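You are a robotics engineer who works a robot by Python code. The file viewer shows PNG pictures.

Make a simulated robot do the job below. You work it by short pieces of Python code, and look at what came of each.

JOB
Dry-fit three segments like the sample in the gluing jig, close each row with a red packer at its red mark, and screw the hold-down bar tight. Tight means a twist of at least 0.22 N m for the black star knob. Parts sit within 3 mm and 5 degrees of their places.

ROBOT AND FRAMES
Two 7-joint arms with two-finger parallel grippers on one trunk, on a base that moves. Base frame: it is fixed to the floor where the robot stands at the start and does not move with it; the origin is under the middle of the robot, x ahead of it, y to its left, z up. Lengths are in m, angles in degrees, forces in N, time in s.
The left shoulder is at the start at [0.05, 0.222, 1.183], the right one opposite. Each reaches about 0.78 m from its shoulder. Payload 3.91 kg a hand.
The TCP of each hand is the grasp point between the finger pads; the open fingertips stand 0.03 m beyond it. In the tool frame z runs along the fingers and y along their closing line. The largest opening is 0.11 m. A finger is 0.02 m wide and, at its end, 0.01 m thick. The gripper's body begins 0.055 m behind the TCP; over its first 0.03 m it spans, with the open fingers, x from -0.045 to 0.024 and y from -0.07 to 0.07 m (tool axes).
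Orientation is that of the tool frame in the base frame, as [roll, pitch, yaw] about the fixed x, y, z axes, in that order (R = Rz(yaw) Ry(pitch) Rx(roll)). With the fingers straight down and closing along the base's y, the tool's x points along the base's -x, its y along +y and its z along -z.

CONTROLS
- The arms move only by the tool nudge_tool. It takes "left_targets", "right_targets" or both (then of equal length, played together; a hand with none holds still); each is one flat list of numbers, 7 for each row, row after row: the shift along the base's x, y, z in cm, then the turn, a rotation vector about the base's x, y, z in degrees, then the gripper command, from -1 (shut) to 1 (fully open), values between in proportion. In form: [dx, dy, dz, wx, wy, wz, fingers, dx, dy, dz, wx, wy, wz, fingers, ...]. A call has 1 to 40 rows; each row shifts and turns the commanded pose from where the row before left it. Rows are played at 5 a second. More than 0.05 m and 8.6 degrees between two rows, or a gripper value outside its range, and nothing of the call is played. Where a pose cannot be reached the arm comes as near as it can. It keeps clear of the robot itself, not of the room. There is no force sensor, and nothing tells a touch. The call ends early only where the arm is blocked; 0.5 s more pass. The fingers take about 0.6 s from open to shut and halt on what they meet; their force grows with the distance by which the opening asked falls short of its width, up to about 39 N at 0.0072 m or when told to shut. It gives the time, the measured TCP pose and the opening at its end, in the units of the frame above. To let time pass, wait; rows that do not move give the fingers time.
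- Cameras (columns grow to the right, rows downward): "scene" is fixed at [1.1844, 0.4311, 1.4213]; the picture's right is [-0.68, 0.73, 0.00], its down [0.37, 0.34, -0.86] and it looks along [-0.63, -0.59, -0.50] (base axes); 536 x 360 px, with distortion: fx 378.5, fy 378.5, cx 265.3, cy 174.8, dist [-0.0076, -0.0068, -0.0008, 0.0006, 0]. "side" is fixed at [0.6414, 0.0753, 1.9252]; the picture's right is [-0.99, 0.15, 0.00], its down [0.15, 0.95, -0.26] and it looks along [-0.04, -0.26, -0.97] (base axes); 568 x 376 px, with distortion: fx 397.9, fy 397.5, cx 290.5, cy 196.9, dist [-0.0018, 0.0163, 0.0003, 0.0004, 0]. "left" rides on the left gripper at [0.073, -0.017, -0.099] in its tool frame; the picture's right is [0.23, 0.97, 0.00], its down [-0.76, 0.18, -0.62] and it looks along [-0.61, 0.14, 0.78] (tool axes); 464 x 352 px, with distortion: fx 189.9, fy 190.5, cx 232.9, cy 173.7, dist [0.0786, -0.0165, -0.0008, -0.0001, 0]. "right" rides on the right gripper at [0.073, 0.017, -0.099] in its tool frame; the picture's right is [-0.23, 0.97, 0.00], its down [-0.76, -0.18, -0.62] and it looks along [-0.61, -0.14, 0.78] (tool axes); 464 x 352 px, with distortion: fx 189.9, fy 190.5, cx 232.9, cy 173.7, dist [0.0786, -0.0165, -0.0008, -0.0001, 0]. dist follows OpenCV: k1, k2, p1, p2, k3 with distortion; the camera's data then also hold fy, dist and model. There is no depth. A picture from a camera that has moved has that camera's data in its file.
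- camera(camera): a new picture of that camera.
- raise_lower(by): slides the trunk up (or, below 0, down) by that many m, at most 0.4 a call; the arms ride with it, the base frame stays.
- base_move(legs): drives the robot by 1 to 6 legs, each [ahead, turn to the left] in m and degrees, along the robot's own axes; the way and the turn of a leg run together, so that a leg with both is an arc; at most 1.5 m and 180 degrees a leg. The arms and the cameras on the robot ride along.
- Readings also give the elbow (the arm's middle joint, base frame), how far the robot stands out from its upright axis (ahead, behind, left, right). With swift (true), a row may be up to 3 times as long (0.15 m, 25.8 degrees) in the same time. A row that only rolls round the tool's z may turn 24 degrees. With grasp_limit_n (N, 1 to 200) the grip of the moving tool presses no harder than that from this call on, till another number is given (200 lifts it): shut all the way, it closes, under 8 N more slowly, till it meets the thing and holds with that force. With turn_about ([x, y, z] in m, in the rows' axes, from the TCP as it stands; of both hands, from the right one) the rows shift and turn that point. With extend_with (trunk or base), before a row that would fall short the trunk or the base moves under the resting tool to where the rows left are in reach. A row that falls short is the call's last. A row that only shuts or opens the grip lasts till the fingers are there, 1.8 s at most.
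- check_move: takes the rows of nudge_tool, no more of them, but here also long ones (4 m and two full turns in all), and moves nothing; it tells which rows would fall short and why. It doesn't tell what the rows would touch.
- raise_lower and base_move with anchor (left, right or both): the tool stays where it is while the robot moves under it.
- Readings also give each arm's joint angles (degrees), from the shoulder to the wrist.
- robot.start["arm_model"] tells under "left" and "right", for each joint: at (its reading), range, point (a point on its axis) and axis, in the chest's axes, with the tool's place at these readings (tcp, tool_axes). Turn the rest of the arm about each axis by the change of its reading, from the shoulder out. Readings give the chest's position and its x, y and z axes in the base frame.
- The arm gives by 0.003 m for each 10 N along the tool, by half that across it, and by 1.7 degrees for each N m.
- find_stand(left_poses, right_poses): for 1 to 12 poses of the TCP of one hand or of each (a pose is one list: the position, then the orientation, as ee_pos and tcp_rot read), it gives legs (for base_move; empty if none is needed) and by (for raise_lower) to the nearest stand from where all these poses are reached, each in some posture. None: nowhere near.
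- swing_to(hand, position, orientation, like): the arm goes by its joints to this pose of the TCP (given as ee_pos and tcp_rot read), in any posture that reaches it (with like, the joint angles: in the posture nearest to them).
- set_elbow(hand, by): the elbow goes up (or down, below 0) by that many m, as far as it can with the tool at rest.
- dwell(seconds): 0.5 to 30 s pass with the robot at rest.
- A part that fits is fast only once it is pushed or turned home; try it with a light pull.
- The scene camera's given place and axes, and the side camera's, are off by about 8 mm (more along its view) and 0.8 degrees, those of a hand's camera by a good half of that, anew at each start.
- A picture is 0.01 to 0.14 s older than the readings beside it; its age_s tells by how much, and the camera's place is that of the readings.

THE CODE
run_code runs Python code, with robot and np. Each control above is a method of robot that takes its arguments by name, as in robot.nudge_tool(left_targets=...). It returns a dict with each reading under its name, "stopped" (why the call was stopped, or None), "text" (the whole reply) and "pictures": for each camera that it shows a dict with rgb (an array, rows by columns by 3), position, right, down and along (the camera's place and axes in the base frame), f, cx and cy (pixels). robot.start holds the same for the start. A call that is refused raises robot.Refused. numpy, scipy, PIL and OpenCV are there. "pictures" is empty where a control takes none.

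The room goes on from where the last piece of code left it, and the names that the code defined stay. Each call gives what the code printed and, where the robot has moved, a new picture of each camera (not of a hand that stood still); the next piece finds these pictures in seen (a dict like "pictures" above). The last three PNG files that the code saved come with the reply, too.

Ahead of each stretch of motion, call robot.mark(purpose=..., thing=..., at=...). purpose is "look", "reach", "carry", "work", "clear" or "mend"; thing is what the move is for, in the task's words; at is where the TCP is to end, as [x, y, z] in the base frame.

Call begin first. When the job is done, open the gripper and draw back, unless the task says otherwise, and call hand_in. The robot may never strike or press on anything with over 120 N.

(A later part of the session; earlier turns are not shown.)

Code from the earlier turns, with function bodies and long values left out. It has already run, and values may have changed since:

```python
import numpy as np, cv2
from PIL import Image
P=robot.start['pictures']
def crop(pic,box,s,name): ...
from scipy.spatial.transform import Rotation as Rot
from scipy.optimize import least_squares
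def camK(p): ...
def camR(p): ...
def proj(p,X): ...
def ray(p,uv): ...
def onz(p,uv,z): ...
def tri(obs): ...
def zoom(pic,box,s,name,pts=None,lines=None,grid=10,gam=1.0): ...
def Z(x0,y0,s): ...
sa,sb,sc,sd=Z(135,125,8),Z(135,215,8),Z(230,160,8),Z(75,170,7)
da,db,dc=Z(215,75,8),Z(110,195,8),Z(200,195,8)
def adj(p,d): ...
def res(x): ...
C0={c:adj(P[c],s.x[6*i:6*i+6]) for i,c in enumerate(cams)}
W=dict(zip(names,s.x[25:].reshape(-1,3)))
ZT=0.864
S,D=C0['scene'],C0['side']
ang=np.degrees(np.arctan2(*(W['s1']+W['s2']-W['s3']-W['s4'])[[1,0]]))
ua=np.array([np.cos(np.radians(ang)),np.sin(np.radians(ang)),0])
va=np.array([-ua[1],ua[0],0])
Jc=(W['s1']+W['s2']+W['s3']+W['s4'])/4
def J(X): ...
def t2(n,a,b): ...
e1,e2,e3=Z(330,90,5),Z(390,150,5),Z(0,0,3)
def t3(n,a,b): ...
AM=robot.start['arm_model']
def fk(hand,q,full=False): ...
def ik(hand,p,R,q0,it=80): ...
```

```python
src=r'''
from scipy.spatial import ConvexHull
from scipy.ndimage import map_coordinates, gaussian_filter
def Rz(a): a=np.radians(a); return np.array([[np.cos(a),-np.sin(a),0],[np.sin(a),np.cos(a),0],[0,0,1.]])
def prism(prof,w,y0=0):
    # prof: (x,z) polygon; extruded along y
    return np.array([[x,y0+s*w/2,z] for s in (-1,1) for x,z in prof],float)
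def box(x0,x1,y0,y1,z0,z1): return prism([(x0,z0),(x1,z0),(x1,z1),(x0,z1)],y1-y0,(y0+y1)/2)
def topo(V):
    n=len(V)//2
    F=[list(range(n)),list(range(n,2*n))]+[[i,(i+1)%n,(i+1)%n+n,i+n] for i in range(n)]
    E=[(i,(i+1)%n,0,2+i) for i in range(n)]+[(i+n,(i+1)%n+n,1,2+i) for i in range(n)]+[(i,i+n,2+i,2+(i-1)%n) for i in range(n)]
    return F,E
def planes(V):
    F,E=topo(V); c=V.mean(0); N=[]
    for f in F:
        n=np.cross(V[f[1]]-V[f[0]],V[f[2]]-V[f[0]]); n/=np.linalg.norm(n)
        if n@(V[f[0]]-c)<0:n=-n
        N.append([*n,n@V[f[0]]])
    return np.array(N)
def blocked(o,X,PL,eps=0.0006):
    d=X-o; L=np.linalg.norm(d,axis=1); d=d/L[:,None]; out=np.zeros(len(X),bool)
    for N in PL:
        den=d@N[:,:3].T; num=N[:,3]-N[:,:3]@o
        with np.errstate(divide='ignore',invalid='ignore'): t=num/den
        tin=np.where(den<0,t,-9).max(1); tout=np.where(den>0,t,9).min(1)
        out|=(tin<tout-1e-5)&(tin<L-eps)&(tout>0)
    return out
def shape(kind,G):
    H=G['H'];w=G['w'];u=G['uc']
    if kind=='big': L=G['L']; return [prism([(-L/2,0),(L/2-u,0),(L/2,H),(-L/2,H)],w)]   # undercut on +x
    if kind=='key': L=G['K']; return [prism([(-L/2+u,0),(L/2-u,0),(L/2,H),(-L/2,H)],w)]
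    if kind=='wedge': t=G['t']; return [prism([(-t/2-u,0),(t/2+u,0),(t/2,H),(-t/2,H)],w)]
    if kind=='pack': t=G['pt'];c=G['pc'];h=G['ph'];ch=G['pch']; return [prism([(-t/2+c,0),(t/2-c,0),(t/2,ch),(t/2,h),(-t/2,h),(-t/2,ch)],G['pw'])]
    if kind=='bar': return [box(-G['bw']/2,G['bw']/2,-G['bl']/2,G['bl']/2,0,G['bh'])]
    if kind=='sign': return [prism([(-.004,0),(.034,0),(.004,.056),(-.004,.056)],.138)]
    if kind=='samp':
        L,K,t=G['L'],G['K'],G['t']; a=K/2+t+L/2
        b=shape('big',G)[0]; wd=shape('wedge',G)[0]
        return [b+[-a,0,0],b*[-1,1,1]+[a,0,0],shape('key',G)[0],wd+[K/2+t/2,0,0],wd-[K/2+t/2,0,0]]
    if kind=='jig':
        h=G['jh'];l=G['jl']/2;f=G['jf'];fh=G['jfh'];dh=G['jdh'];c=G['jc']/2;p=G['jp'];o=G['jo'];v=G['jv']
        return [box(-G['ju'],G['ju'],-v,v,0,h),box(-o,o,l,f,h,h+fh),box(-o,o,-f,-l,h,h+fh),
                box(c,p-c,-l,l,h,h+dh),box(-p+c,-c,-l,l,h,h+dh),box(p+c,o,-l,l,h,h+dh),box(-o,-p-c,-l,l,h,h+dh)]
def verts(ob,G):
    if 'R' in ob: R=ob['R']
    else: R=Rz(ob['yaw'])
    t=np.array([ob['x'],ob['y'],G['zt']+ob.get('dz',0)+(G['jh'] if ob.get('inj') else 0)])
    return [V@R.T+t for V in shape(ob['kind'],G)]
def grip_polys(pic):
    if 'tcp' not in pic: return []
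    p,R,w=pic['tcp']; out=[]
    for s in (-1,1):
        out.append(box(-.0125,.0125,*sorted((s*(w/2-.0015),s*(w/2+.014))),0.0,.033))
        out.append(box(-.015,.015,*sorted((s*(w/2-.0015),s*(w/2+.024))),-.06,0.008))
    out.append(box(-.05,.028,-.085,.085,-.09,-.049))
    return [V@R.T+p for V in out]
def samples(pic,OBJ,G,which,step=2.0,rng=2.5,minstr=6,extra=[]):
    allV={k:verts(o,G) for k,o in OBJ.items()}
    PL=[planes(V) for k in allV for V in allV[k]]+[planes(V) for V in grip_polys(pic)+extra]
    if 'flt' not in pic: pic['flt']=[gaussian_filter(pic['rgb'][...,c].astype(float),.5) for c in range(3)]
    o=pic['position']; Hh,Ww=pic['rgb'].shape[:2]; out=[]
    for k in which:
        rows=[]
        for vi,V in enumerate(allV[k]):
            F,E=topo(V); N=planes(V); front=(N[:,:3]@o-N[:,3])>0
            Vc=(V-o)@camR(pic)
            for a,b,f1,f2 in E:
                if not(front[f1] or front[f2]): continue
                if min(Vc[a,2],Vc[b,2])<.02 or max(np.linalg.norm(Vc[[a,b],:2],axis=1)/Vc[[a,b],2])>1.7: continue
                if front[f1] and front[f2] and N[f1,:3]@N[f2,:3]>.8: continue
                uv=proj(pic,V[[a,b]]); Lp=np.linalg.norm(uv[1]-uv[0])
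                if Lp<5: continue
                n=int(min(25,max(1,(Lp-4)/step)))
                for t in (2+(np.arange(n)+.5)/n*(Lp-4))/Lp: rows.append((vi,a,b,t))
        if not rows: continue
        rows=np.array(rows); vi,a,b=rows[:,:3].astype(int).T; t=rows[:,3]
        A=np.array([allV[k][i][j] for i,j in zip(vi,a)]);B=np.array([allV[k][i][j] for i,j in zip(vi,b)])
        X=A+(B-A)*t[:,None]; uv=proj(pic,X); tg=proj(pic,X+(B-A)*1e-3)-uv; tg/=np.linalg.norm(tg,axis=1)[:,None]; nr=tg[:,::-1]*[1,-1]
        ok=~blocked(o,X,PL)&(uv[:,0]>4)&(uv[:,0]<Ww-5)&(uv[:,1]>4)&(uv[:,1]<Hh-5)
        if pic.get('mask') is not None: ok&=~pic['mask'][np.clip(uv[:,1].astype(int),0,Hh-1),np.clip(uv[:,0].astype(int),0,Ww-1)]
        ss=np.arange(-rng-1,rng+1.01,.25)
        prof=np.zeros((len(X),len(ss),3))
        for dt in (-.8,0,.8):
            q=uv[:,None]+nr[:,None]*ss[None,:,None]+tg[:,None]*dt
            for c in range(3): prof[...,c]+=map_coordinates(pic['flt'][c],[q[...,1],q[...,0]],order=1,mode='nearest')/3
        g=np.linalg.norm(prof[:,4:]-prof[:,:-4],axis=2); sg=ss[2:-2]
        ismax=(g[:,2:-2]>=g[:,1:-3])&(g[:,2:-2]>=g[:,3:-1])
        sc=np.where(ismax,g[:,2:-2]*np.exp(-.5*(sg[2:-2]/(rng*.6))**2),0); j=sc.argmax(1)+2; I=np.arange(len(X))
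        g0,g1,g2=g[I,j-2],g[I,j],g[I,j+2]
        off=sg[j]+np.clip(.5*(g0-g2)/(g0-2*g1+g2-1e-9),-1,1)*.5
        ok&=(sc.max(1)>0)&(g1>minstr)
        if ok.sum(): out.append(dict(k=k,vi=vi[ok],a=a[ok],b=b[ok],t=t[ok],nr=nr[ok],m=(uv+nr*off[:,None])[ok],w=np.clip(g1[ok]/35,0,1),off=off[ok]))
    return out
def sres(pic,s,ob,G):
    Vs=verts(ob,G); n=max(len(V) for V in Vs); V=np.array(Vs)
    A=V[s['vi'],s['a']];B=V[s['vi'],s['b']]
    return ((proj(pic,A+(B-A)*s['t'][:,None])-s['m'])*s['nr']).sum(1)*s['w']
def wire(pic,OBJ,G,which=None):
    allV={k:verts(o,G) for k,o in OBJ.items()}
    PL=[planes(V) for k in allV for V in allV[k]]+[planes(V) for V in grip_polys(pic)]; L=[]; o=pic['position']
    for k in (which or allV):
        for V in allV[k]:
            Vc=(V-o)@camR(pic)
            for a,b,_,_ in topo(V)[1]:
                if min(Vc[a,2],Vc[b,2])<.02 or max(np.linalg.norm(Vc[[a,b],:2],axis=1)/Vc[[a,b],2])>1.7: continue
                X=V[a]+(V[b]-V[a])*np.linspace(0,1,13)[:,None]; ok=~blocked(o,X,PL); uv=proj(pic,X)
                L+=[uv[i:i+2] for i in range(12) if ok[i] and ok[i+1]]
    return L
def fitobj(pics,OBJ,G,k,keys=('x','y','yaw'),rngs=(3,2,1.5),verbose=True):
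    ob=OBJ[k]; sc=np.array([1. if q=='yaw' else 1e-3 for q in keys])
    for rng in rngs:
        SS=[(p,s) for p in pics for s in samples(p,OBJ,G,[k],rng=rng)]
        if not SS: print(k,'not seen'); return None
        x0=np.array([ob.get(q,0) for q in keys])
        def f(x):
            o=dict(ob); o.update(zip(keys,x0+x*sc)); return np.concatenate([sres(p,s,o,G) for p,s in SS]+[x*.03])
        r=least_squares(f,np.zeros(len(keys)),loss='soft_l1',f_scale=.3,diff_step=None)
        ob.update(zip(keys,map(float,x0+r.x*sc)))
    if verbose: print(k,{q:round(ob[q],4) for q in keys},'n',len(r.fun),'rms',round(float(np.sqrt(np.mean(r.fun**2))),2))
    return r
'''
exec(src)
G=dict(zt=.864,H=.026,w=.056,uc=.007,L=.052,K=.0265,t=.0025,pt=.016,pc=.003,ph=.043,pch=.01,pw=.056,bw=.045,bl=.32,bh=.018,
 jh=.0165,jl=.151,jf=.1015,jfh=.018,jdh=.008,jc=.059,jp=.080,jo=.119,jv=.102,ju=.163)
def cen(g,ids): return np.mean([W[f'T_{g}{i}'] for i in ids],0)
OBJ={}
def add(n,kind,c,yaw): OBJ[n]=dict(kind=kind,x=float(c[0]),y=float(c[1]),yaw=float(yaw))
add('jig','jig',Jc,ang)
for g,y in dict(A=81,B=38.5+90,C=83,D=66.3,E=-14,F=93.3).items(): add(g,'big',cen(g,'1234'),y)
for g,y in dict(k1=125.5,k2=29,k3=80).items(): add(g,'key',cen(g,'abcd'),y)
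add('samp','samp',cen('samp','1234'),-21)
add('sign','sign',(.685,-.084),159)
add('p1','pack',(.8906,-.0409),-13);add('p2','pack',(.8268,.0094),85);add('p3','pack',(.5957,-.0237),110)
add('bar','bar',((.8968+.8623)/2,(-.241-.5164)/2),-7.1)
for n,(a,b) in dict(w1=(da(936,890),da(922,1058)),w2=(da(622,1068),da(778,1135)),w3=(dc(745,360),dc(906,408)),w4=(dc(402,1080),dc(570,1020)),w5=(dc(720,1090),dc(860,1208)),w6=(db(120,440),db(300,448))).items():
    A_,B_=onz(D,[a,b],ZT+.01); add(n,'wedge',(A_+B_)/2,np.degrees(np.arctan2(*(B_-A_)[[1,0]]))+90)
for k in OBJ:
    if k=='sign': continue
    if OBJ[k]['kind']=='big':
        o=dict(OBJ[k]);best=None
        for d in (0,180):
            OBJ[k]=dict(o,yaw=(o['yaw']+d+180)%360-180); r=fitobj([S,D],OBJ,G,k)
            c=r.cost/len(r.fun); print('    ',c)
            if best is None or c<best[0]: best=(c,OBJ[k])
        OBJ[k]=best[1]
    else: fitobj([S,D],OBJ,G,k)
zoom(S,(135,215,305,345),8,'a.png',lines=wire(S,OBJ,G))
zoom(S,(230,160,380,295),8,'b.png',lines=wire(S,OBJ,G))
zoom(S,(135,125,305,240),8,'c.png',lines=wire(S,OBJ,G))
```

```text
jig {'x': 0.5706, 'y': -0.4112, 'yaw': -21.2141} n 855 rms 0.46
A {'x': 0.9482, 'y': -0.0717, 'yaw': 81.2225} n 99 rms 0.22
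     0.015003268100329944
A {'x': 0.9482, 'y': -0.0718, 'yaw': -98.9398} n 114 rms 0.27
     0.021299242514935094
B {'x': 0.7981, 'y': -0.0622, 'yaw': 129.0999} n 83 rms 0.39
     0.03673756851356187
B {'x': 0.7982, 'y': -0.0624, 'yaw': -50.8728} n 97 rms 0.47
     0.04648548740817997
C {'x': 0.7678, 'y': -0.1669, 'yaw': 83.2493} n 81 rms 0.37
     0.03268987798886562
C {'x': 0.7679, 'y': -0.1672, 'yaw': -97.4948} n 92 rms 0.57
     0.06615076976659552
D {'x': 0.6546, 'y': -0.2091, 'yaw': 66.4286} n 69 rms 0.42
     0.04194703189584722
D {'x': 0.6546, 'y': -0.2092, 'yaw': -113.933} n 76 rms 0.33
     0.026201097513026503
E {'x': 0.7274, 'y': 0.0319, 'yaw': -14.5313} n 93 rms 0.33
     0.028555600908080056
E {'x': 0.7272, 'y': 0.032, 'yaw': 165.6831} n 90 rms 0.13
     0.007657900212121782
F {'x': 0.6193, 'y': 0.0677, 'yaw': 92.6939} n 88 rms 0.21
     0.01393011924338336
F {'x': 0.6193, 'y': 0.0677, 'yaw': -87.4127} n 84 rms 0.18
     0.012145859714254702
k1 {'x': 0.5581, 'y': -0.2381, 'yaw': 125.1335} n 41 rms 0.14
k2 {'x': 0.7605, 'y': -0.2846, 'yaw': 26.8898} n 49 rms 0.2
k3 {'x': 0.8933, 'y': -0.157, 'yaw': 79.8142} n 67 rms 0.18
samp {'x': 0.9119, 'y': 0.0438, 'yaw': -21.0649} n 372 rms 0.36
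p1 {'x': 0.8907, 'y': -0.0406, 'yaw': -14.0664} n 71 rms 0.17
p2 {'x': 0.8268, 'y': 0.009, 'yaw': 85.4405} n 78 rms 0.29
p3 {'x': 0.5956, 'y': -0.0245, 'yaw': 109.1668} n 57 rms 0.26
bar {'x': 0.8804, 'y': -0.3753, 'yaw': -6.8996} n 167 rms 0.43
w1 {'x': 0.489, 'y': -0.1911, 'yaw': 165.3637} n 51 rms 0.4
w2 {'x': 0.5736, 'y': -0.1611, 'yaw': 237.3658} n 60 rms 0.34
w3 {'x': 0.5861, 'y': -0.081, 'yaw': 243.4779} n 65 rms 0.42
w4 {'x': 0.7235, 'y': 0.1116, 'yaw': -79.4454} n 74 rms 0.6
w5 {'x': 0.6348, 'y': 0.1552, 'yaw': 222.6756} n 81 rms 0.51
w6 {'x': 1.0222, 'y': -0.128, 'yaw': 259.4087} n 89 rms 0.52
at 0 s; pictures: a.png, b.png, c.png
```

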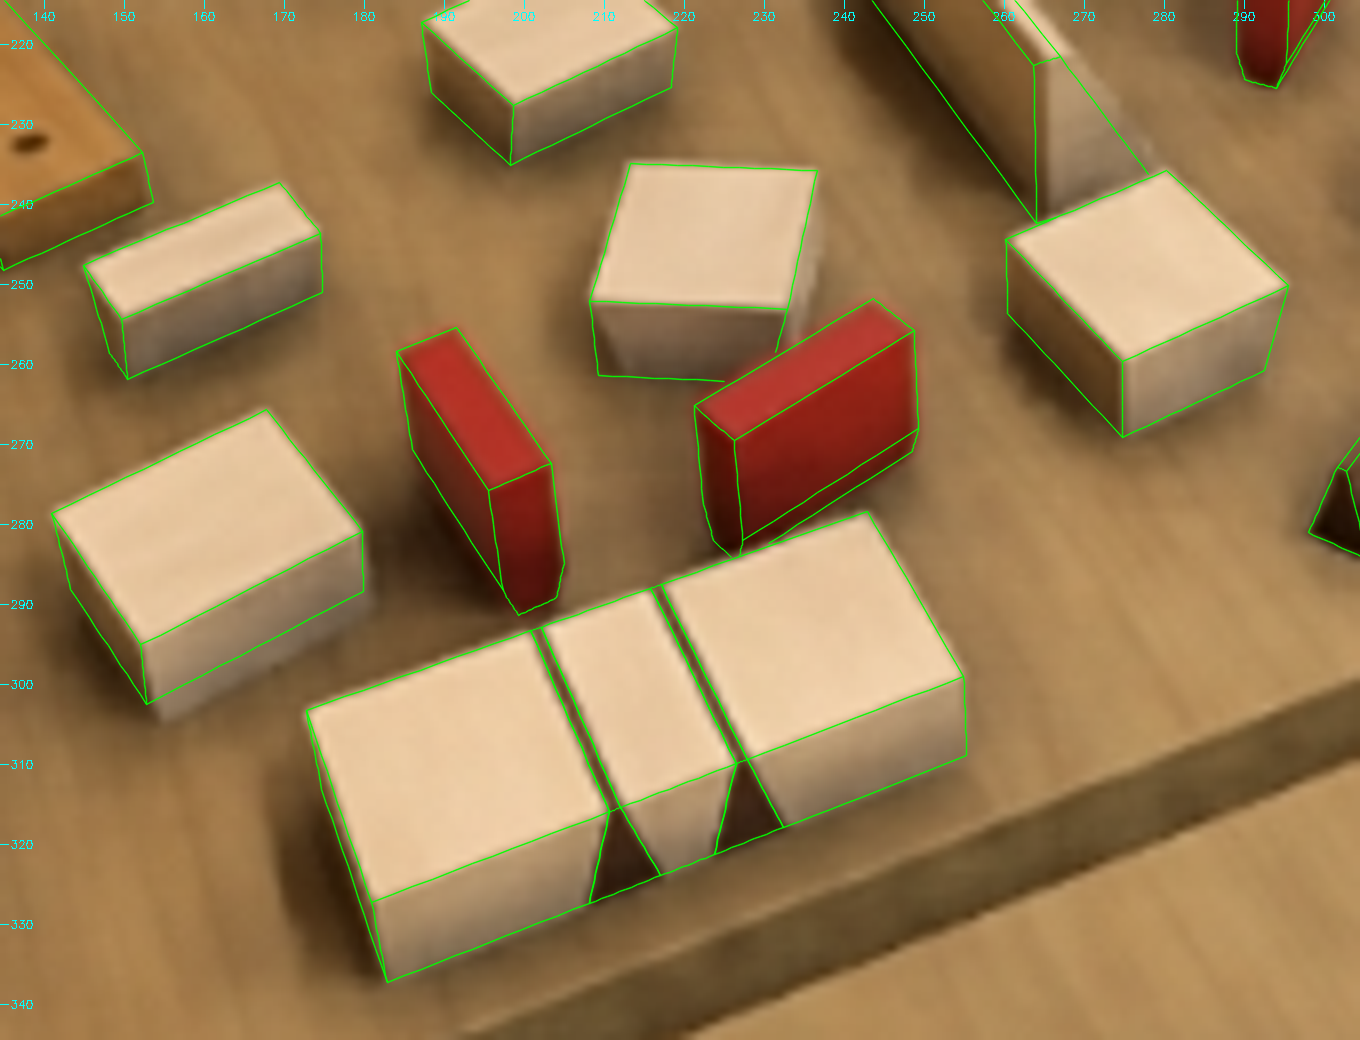

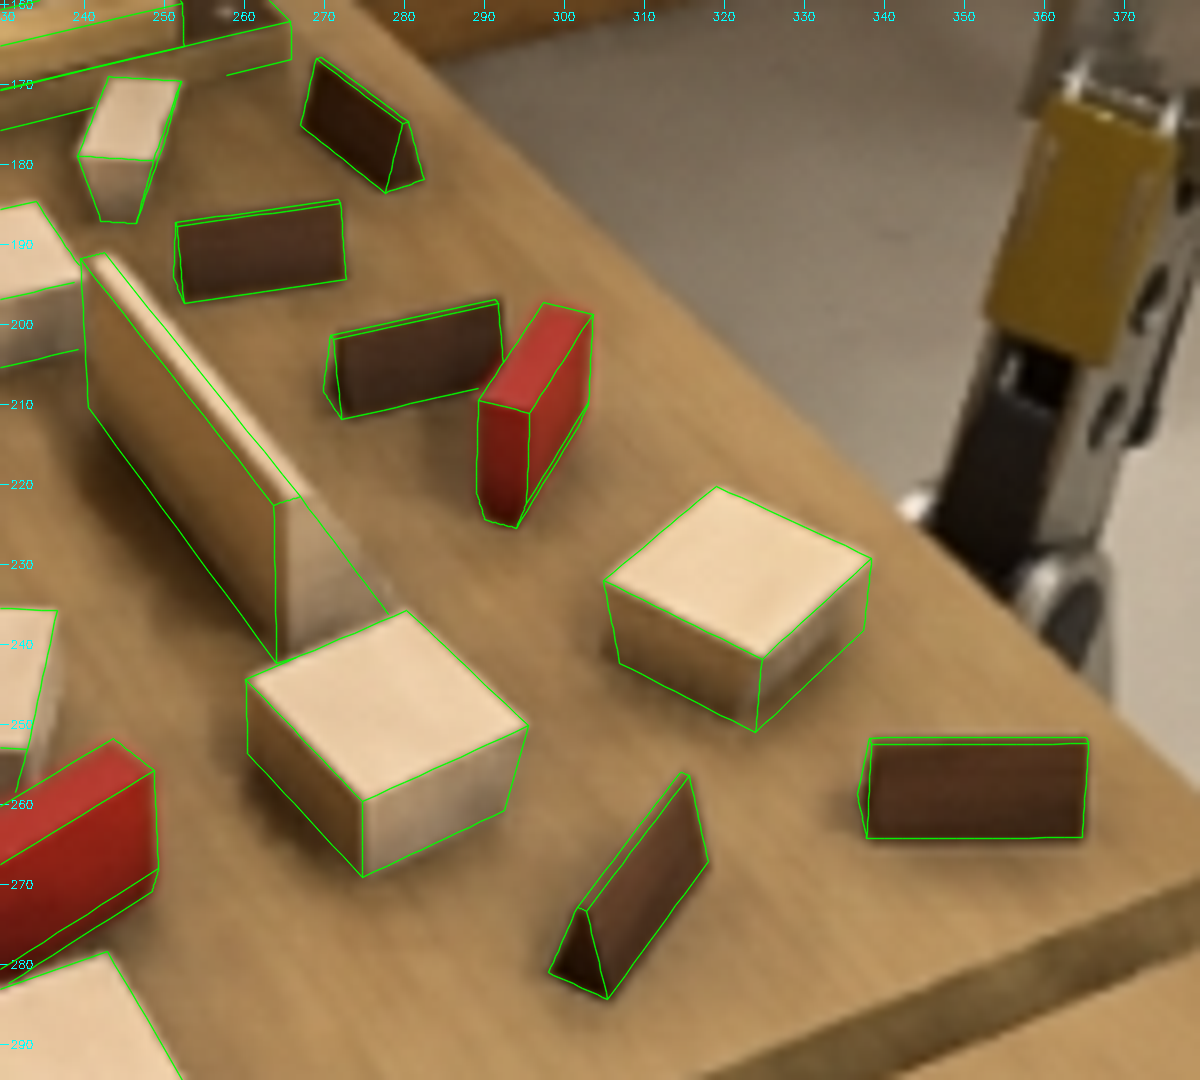

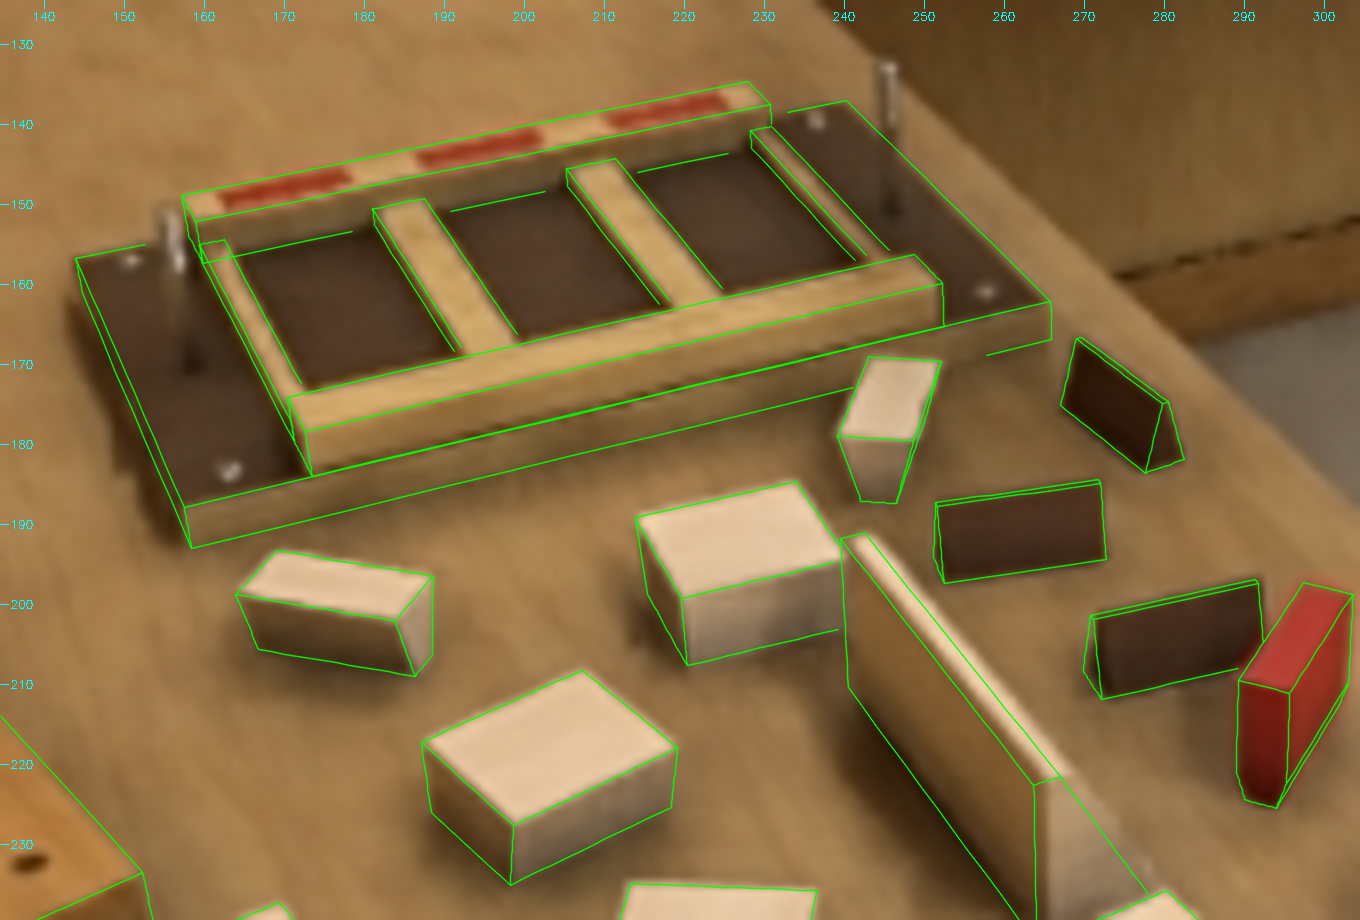

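```python
for k,y in dict(A=-99,B=-51,F=92.7).items():
    OBJ[k]['yaw']=y; fitobj([S,D],OBJ,G,k)
def RT(rpy): return Rot.from_euler('xyz',rpy,degrees=True).as_matrix()
def toolcam(pic,p,R):
    q=dict(pic); q['position']=R.T@(pic['position']-p)
    for a in ('right','down','along'): q[a]=R.T@pic[a]
    return q
st=robot.start
TL=toolcam(P['left'],np.array(st['left_ee_pos']),RT(st['left_tcp_rot']))
TR=toolcam(P['right'],np.array(st['right_ee_pos']),RT(st['right_tcp_rot']))
for T in (TL,TR): print(T['position'],T['right'],T['down'],T['along'])
def fl(T,w=.11):
    L=[]
    for s in (-1,1):
        y=s*w/2
        L.append(proj(T,[[.01,y,-.05],[.01,y,.03],[-.01,y,.03],[-.01,y,-.05]]))
        L.append(proj(T,[[.01,y,.03],[.01,y+s*.01,.03],[.01,y+s*.01,-.05]]))
        for z in (0.01,0,-.01,-.02,-.03): L.append(proj(T,[[.01,y,z],[.01,y+s*.02,z]]))
    return L
zoom(P['left'],(0,90,464,290),3,'a.png',lines=fl(TL),grid=20,gam=.6)
zoom(P['right'],(0,90,464,290),3,'b.png',lines=fl(TR),grid=20,gam=.6)
zoom(P['scene'],(250,0,400,115),8,'c.png',gam=.7)
```

```text
A {'x': 0.9482, 'y': -0.0718, 'yaw': -98.9482} n 114 rms 0.27
B {'x': 0.7982, 'y': -0.0624, 'yaw': -50.8857} n 97 rms 0.47
F {'x': 0.6193, 'y': 0.0677, 'yaw': 92.6915} n 88 rms 0.21
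[ 0.0718 -0.0179 -0.0989] [ 0.2285  0.9735 -0.0003] [-0.7614  0.1785 -0.6233] [-0.6067  0.1426  0.7821]
[ 0.0728  0.016  -0.0998] [-0.2276  0.9738  0.0029] [-0.7626 -0.1764 -0.6224] [-0.6055 -0.1439  0.7828]
at 0 s; pictures: a.png, b.png, c.png
```

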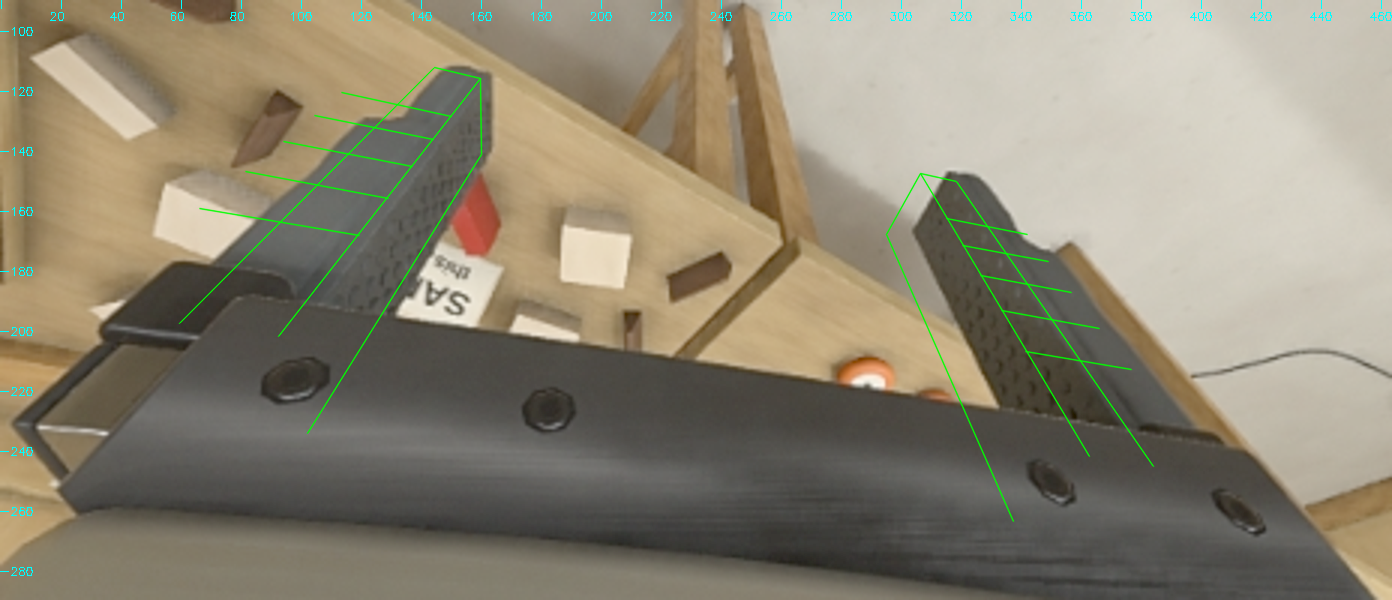

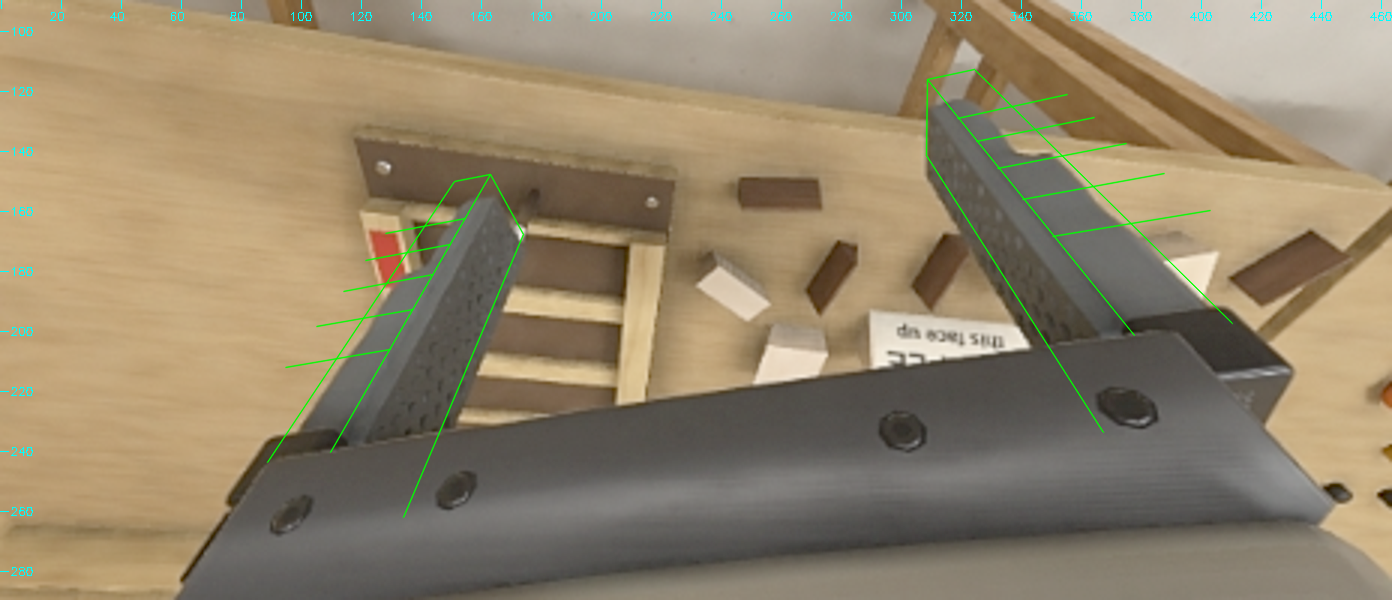

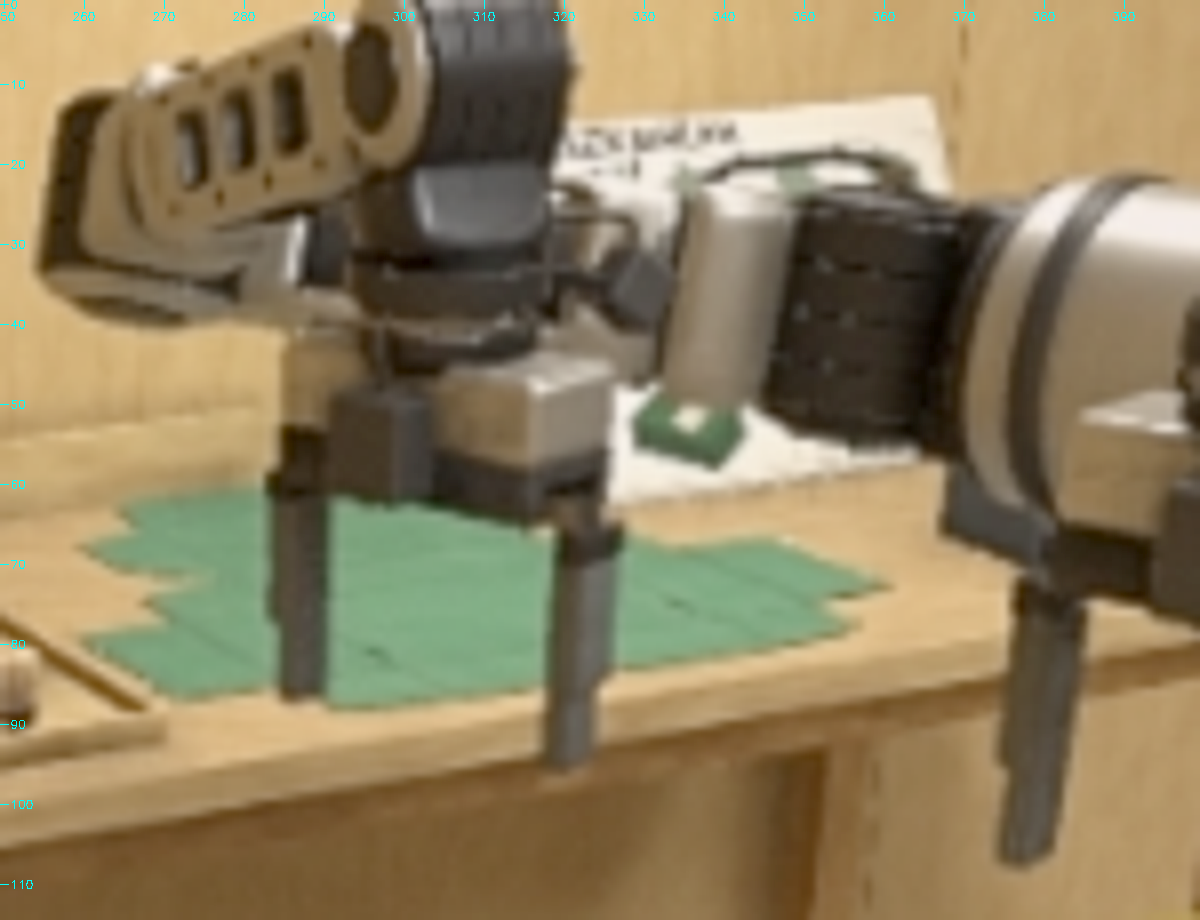

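```python
JA=OBJ['jig']['yaw']
def tb2base(u,v,th): p=Rz(JA)@[u,v,0]; return (p[0],p[1],JA+th)
def Rtool(yaw): return Rz(yaw)@np.diag([1,-1,-1.])
def jigpt(u,v,z=0): o=OBJ['jig']; return np.array([o['x'],o['y'],G['zt']+z])+Rz(o['yaw'])@[u,v,0]
TY=dict(A=-99,B=-51,D=-114,C=-97,F=-87,E=-14,k1=-55,k2=-153,k3=-100,w1=-15,w2=-123,w3=-117,w4=-79,w5=-137,w6=-101,p1=-14,p2=-95,p3=-71,bar=-97)
PO={k:(np.array([OBJ[k]['x'],OBJ[k]['y'],ZT+.042]),y) for k,y in TY.items()}
PO['kn1']=(np.array([.9813,-.1896,ZT+.034]),-60);PO['kn2']=(np.array([1.0518,-.0577,ZT+.034]),-60)
for i,u in enumerate((-.08,0,.08)):
    for n,v in (('a',.05),('b',-.04),('p',-.068)): PO[f'r{i}{n}']=(jigpt(u,v,.06),JA-90)
PO['stn']=(jigpt(-.139,.007,.1),-90);PO['stf']=(jigpt(.139,.007,.1),-90);PO['barp']=(jigpt(0,.007,.11),JA)
def test(stand,keys,h=1.183):
    x,y,th=stand; Rb=Rz(th)
    for k in keys:
        p,yaw=PO[k]; s=k
        for dz in (0,.07):
            pc=Rb.T@(p+[0,0,dz]-[x,y,h]); q,e=ik('left',pc,Rb.T@Rtool(yaw),[114,34,-90,105,-67,97,0])
            s+=f'  {np.round(pc,2)} e={e*1000:.1f} {np.round(q).astype(int)}'
        print(s)
S2=tb2base(.335,-.025,-20); print(S2)
test(S2,['w6','w4','A','B','k3','r2a','r2b','r2p','r1p','p1','p2','bar','barp','kn1','kn2','stn','stf'])
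S1=tb2base(.335-.14*np.cos(np.radians(24)),-.025+.14*np.sin(np.radians(24)),-28); print(S1)
test(S1,['w1','w2','w3','w5','C','D','E','F','k1','k2','p3','r0a','r0p','r1a','r1b'])
print(robot.find_stand(left_poses=[list(PO[k][0])+[180,0,PO[k][1]] for k in ['w6','w4','A','B','k3','r2a','r2b','kn2','stn']])['text'])
```

```text
(np.float64(0.30325236668888944), np.float64(-0.14452682137785824), -41.21407415399405)
w6  [ 0.53  0.49 -0.28] e=0.0 [ 79  51 -89  46 -90  80 -65]  [ 0.53  0.49 -0.21] e=0.0 [ 89  53 -93  50 -88  87 -63]
w4  [ 0.15  0.47 -0.28] e=0.0 [ 36 126 -83 131 -92  41 -30]  [ 0.15  0.47 -0.21] e=0.0 [ 56 135 -80 134 -83  63 -38]
A  [ 0.44  0.48 -0.28] e=0.0 [ 72  72 -83  80 -94  79 -50]  [ 0.44  0.48 -0.21] e=0.0 [ 85  74 -87  83 -91  88 -49]
B  [ 0.32  0.39 -0.28] e=0.0 [  55   89  -72  120 -100   75   23]  [ 0.32  0.39 -0.21] e=0.0 [ 65  92 -69 123 -92  86  22]
k3  [ 0.45  0.38 -0.28] e=0.0 [ 76  65 -87  91 -96  80 -33]  [ 0.45  0.38 -0.21] e=0.0 [ 89  67 -91  93 -91  87 -33]
r2a  [ 0.43  0.05 -0.26] e=0.0 [  88   22 -101   94  -93   79    3]  [ 0.43  0.05 -0.19] e=0.0 [  99   22 -101   96  -83   82    3]
r2b  [ 0.47 -0.03 -0.26] e=0.0 [  87    4 -100   73  -90   80    0]  [ 0.47 -0.03 -0.19] e=0.0 [  97    5 -100   75  -81   83   -1]
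r2p  [ 0.48 -0.06 -0.26] e=0.0 [ 86  -2 -99  65 -90  81  -3]  [ 0.48 -0.06 -0.19] e=0.0 [ 96  -1 -99  67 -81  84  -3]
r1p  [ 0.4  -0.09 -0.26] e=0.0 [  88   -2 -100   80  -91   79   13]  [ 0.4  -0.09 -0.19] e=0.0 [  98   -2 -100   82  -80   81   13]
p1  [ 0.37  0.47 -0.28] e=0.0 [ 62  84 -76  98 -95  77  42]  [ 0.37  0.47 -0.21] e=0.0 [ 74  86 -76 101 -91  88  42]
p2  [ 0.29  0.46 -0.28] e=0.0 [ 46  99 -69 114 -93  67 -37]  [ 0.29  0.46 -0.21] e=0.0 [ 49 104 -59 117 -86  78 -39]
bar  [ 0.59  0.21 -0.28] e=0.0 [ 83  24 -94  52 -91  80 -27]  [ 0.59  0.21 -0.21] e=0.0 [ 91  25 -97  56 -85  85 -26]
barp  [ 0.37 -0.02 -0.21] e=0.0 [  98   12 -102  101  -84   79  108]  [ 0.37 -0.02 -0.14] e=0.0 [ 109   12 -101  100  -72   80  105]
kn1  [ 0.54  0.41 -0.29] e=0.0 [ 79  49 -90  57 -91  79 -11]  [ 0.54  0.41 -0.22] e=0.0 [ 89  51 -94  60 -88  86  -9]
kn2  [ 0.51  0.56 -0.29] e=0.0 [ 77  51 -86  32 -89  80 -39]  [ 0.51  0.56 -0.22] e=0.0 [ 87  55 -91  38 -89  87 -36]
stn  [ 0.24 -0.07 -0.22] e=0.0 [  99   -1 -101  115  -87   76   66]  [ 0.24 -0.07 -0.15] e=0.0 [111   0 -96 115 -73  76  63]
stf  [ 0.51  0.03 -0.22] e=0.0 [ 92  12 -99  73 -85  82  11]  [ 0.51  0.03 -0.15] e=0.0 [ 102   12 -100   73  -77   86   10]
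(np.float64(0.2046279821561823), np.float64(-0.04516268913918413), -49.21407415399405)
w1  [ 0.3   0.12 -0.28] e=0.0 [  79   42  -99  131 -107   84  125]  [ 0.3   0.12 -0.21] e=0.0 [  96   42 -100  134  -91   82  126]
w2  [ 0.33  0.2  -0.28] e=0.0 [  76   59  -94  128 -105   82   -3]  [ 0.33  0.2  -0.21] e=0.0 [ 92  60 -96 131 -92  86  -3]
w3  [ 0.28  0.27 -0.28] e=0.0 [  62   77  -82  138 -109   82   -6]  [ 0.28  0.27 -0.21] e=0.0 [ 80  79 -84 141 -94  89  -6]
w5  [ 0.13  0.46 -0.28] e=0.0 [ 32 129 -85 135 -95  36 -78]  [ 0.13  0.46 -0.21] e=0.0 [ 57 139 -83 138 -84  62 -89]
C  [ 0.46  0.35 -0.28] e=0.0 [ 78  61 -89  92 -96  80 -17]  [ 0.46  0.35 -0.21] e=0.0 [ 90  63 -93  94 -90  87 -17]
D  [ 0.42  0.23 -0.28] e=0.0 [  80   54  -94  108 -100   80  -11]  [ 0.42  0.23 -0.21] e=0.0 [ 92  55 -96 110 -90  86 -10]
E  [ 0.28  0.45 -0.28] e=0.0 [ 46 101 -69 118 -95  66  55]  [ 0.28  0.45 -0.21] e=0.0 [ 49 105 -60 121 -86  77  53]
F  [ 0.19  0.39 -0.28] e=0.0 [  37  115  -75  142 -105   53   -4]  [ 0.19  0.39 -0.21] e=24.8 [ 51 124 -69 142 -88  66 -13]
k1  [ 0.38  0.14 -0.28] e=0.0 [  83   42  -99  115 -101   80   68]  [ 0.38  0.14 -0.21] e=0.0 [ 95  43 -99 118 -89  83  68]
k2  [ 0.54  0.26 -0.28] e=0.0 [ 82  39 -94  70 -92  80 -73]  [ 0.54  0.26 -0.21] e=0.0 [ 92  40 -97  72 -87  85 -72]
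p3  [ 0.24  0.31 -0.28] e=4.0 [  46   92  -71  142 -109   74   32]  [ 0.24  0.31 -0.21] e=30.6 [ 58  96 -64 142 -93  84  29]
r0a  [ 0.42  0.04 -0.26] e=0.0 [  88   22 -101   97  -93   79   14]  [ 0.42  0.04 -0.19] e=0.0 [  99   22 -101   99  -83   81   13]
r0p  [ 0.48 -0.06 -0.26] e=0.0 [ 86  -2 -99  64 -90  81   5]  [ 0.48 -0.06 -0.19] e=0.0 [ 96  -1 -99  66 -81  84   5]
r1a  [ 0.49  0.08 -0.26] e=0.0 [ 87  22 -99  82 -91  80  -2]  [ 0.49  0.08 -0.19] e=0.0 [  97   23 -100   83  -83   83   -2]
r1b  [ 0.53  0.   -0.26] e=0.0 [ 86   3 -97  56 -89  81  -9]  [ 0.53  0.   -0.19] e=0.0 [ 95   4 -99  58 -82  85  -9]
legs: [[0.3, 0.0], [0.0, -90.0]]
by: -0.2
at 0 s; pictures: scene, side
```

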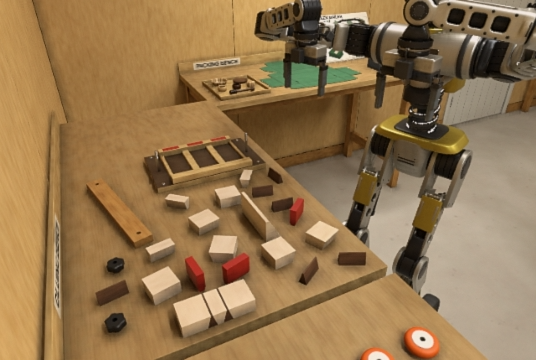

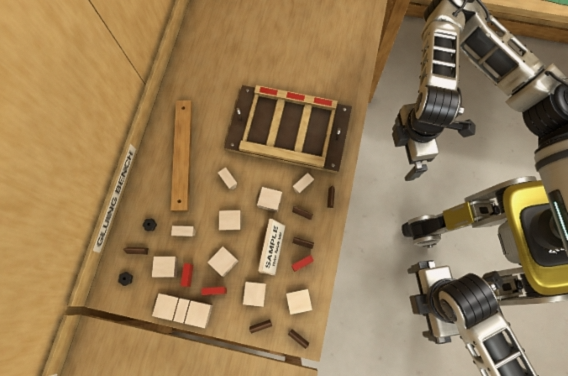

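```python
LOG=[]
def state(r):
    global cur
    cur=r
    return r
def pose(hand,r=None):
    r=r or cur; return np.array(r[hand+'_ee_pos'],float),RT(r[hand+'_tcp_rot'])
def show(r,hands=('left',)):
    print('t',r['t'],'stopped',r['stopped'],'base',r.get('robot x, y, heading'),'chest',r.get('chest position'))
    for h in hands: print(h,r[h+'_ee_pos'],r[h+'_tcp_rot'],'w',r[h+'_gripper_width'],'q',r[h+'_joint angles'])
robot.mark(purpose='reach',thing='dark wedge of the first segment',at=[0.52,-0.27,1.139])
r=state(robot.base_move(legs=[[0.04,-20],[0.145,-23]]))
print(r['text']); print(r['pictures'].keys())
```

```text
t: 3.1
left_ee_pos: [0.516, -0.2703, 1.1397]
left_tcp_rot: [-179.9, 0.1, 137.0]
left_gripper_width: 0.11
left_joint angles: [113.9, 33.8, -90.7, 105.1, -67.5, 96.9, -107.4]
left_elbow: [0.6225, -0.0073, 1.2873]
right_ee_pos: [0.2617, -0.4714, 1.1121]
right_tcp_rot: [180.0, 0.0, 136.9]
right_gripper_width: 0.1099
right_joint angles: [101.2, 58.0, -77.3, 122.9, -72.4, 105.0, -112.0]
right_elbow: [0.0022, -0.5713, 1.2202]
trunk travel left (down, up): [-0.425, 0.057]
robot x, y, heading: [0.1592, -0.0818, -43.4]
stands out: [0.435, 0.293, 0.428, 0.527]
chest position: [0.1596, -0.0818, 1.1832]
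chest axes: [[0.7304, -0.683, 0.0001], [0.683, 0.7304, -0.0001], [0.0, 0.0001, 1.0]]
dict_keys([])
at 3 s; pictures: scene, right, left, side
```

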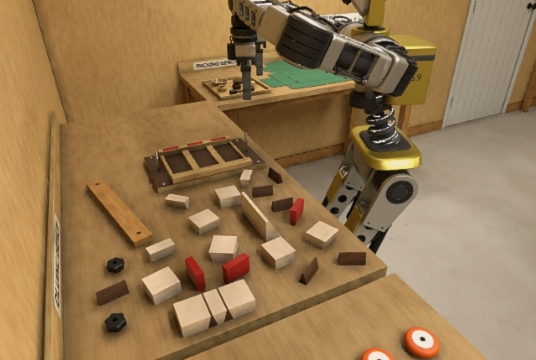

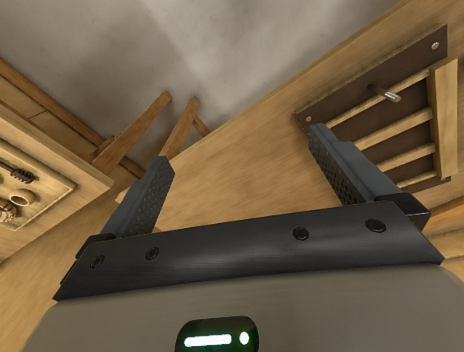

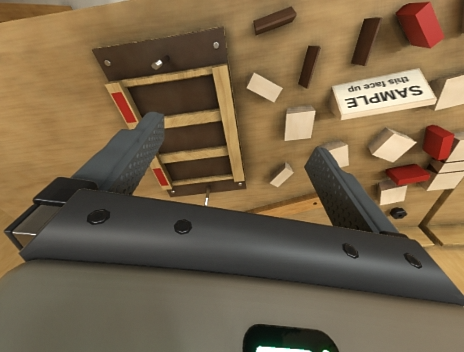

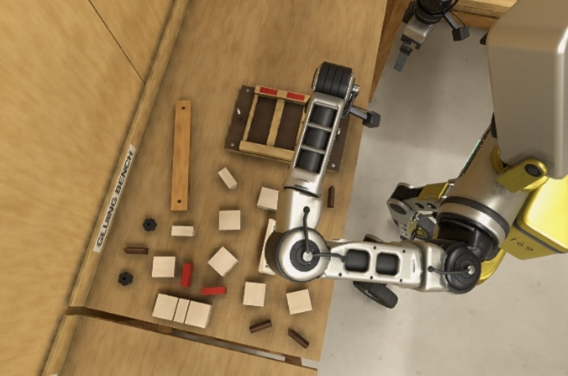

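```python
PIC=[]
def reg(pic,hand,r):
    pic=dict(pic); p,R=pose(hand,r); pic['hand']=hand; pic['tcp']=(p,R,r[hand+'_gripper_width']); return pic
L0,R0=reg(P['left'],'left',st),reg(P['right'],'right',st)
L1,R1=reg(seen['left'],'left',cur),reg(seen['right'],'right',cur)
for q in (L0,L1,R0,R1):
    T=toolcam(q,*q['tcp'][:2]); print(T['position'],T['right'],T['down'],T['along'])
rr=robot.camera(camera='left'); print(rr['text'], rr['pictures']['left']['position'],seen['left']['position'])
a=np.hstack([zoom(L1,(135,100,175,150),14,None,grid=5,gam=.6),zoom(L0,(135,100,175,150),14,None,grid=5,gam=.6)])
b=np.hstack([zoom(L1,(295,135,335,185),14,None,grid=5,gam=.6),zoom(L0,(295,135,335,185),14,None,grid=5,gam=.6)])
Image.fromarray(np.vstack([a,b])).save('a.png')
a=np.hstack([zoom(R1,(142,145,182,195),14,None,grid=5,gam=.6),zoom(R0,(142,145,182,195),14,None,grid=5,gam=.6)])
b=np.hstack([zoom(R1,(298,112,338,162),14,None,grid=5,gam=.6),zoom(R0,(298,112,338,162),14,None,grid=5,gam=.6)])
Image.fromarray(np.vstack([a,b])).save('b.png')
zoom(L1,(80,0,464,240),4,'c.png',lines=wire(L1,OBJ,G),grid=20)
```

```text
[ 0.0718 -0.0179 -0.0989] [ 0.2285  0.9735 -0.0003] [-0.7614  0.1785 -0.6233] [-0.6067  0.1426  0.7821]
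[ 0.0715 -0.0185 -0.0988] [0.2267 0.9739 0.0003] [-0.7616  0.1776 -0.6232] [-0.607   0.1412  0.782 ]
[ 0.0728  0.016  -0.0998] [-0.2276  0.9738  0.0029] [-0.7626 -0.1764 -0.6224] [-0.6055 -0.1439  0.7828]
[ 0.0712  0.0179 -0.0994] [-0.2276  0.9737 -0.001 ] [-0.7613 -0.1786 -0.6233] [-0.6071 -0.1412  0.782 ]
taken [ 0.4511 -0.2348  1.2384] [ 0.4511 -0.2348  1.2384]
at 3 s; pictures: a.png, b.png, c.png
```

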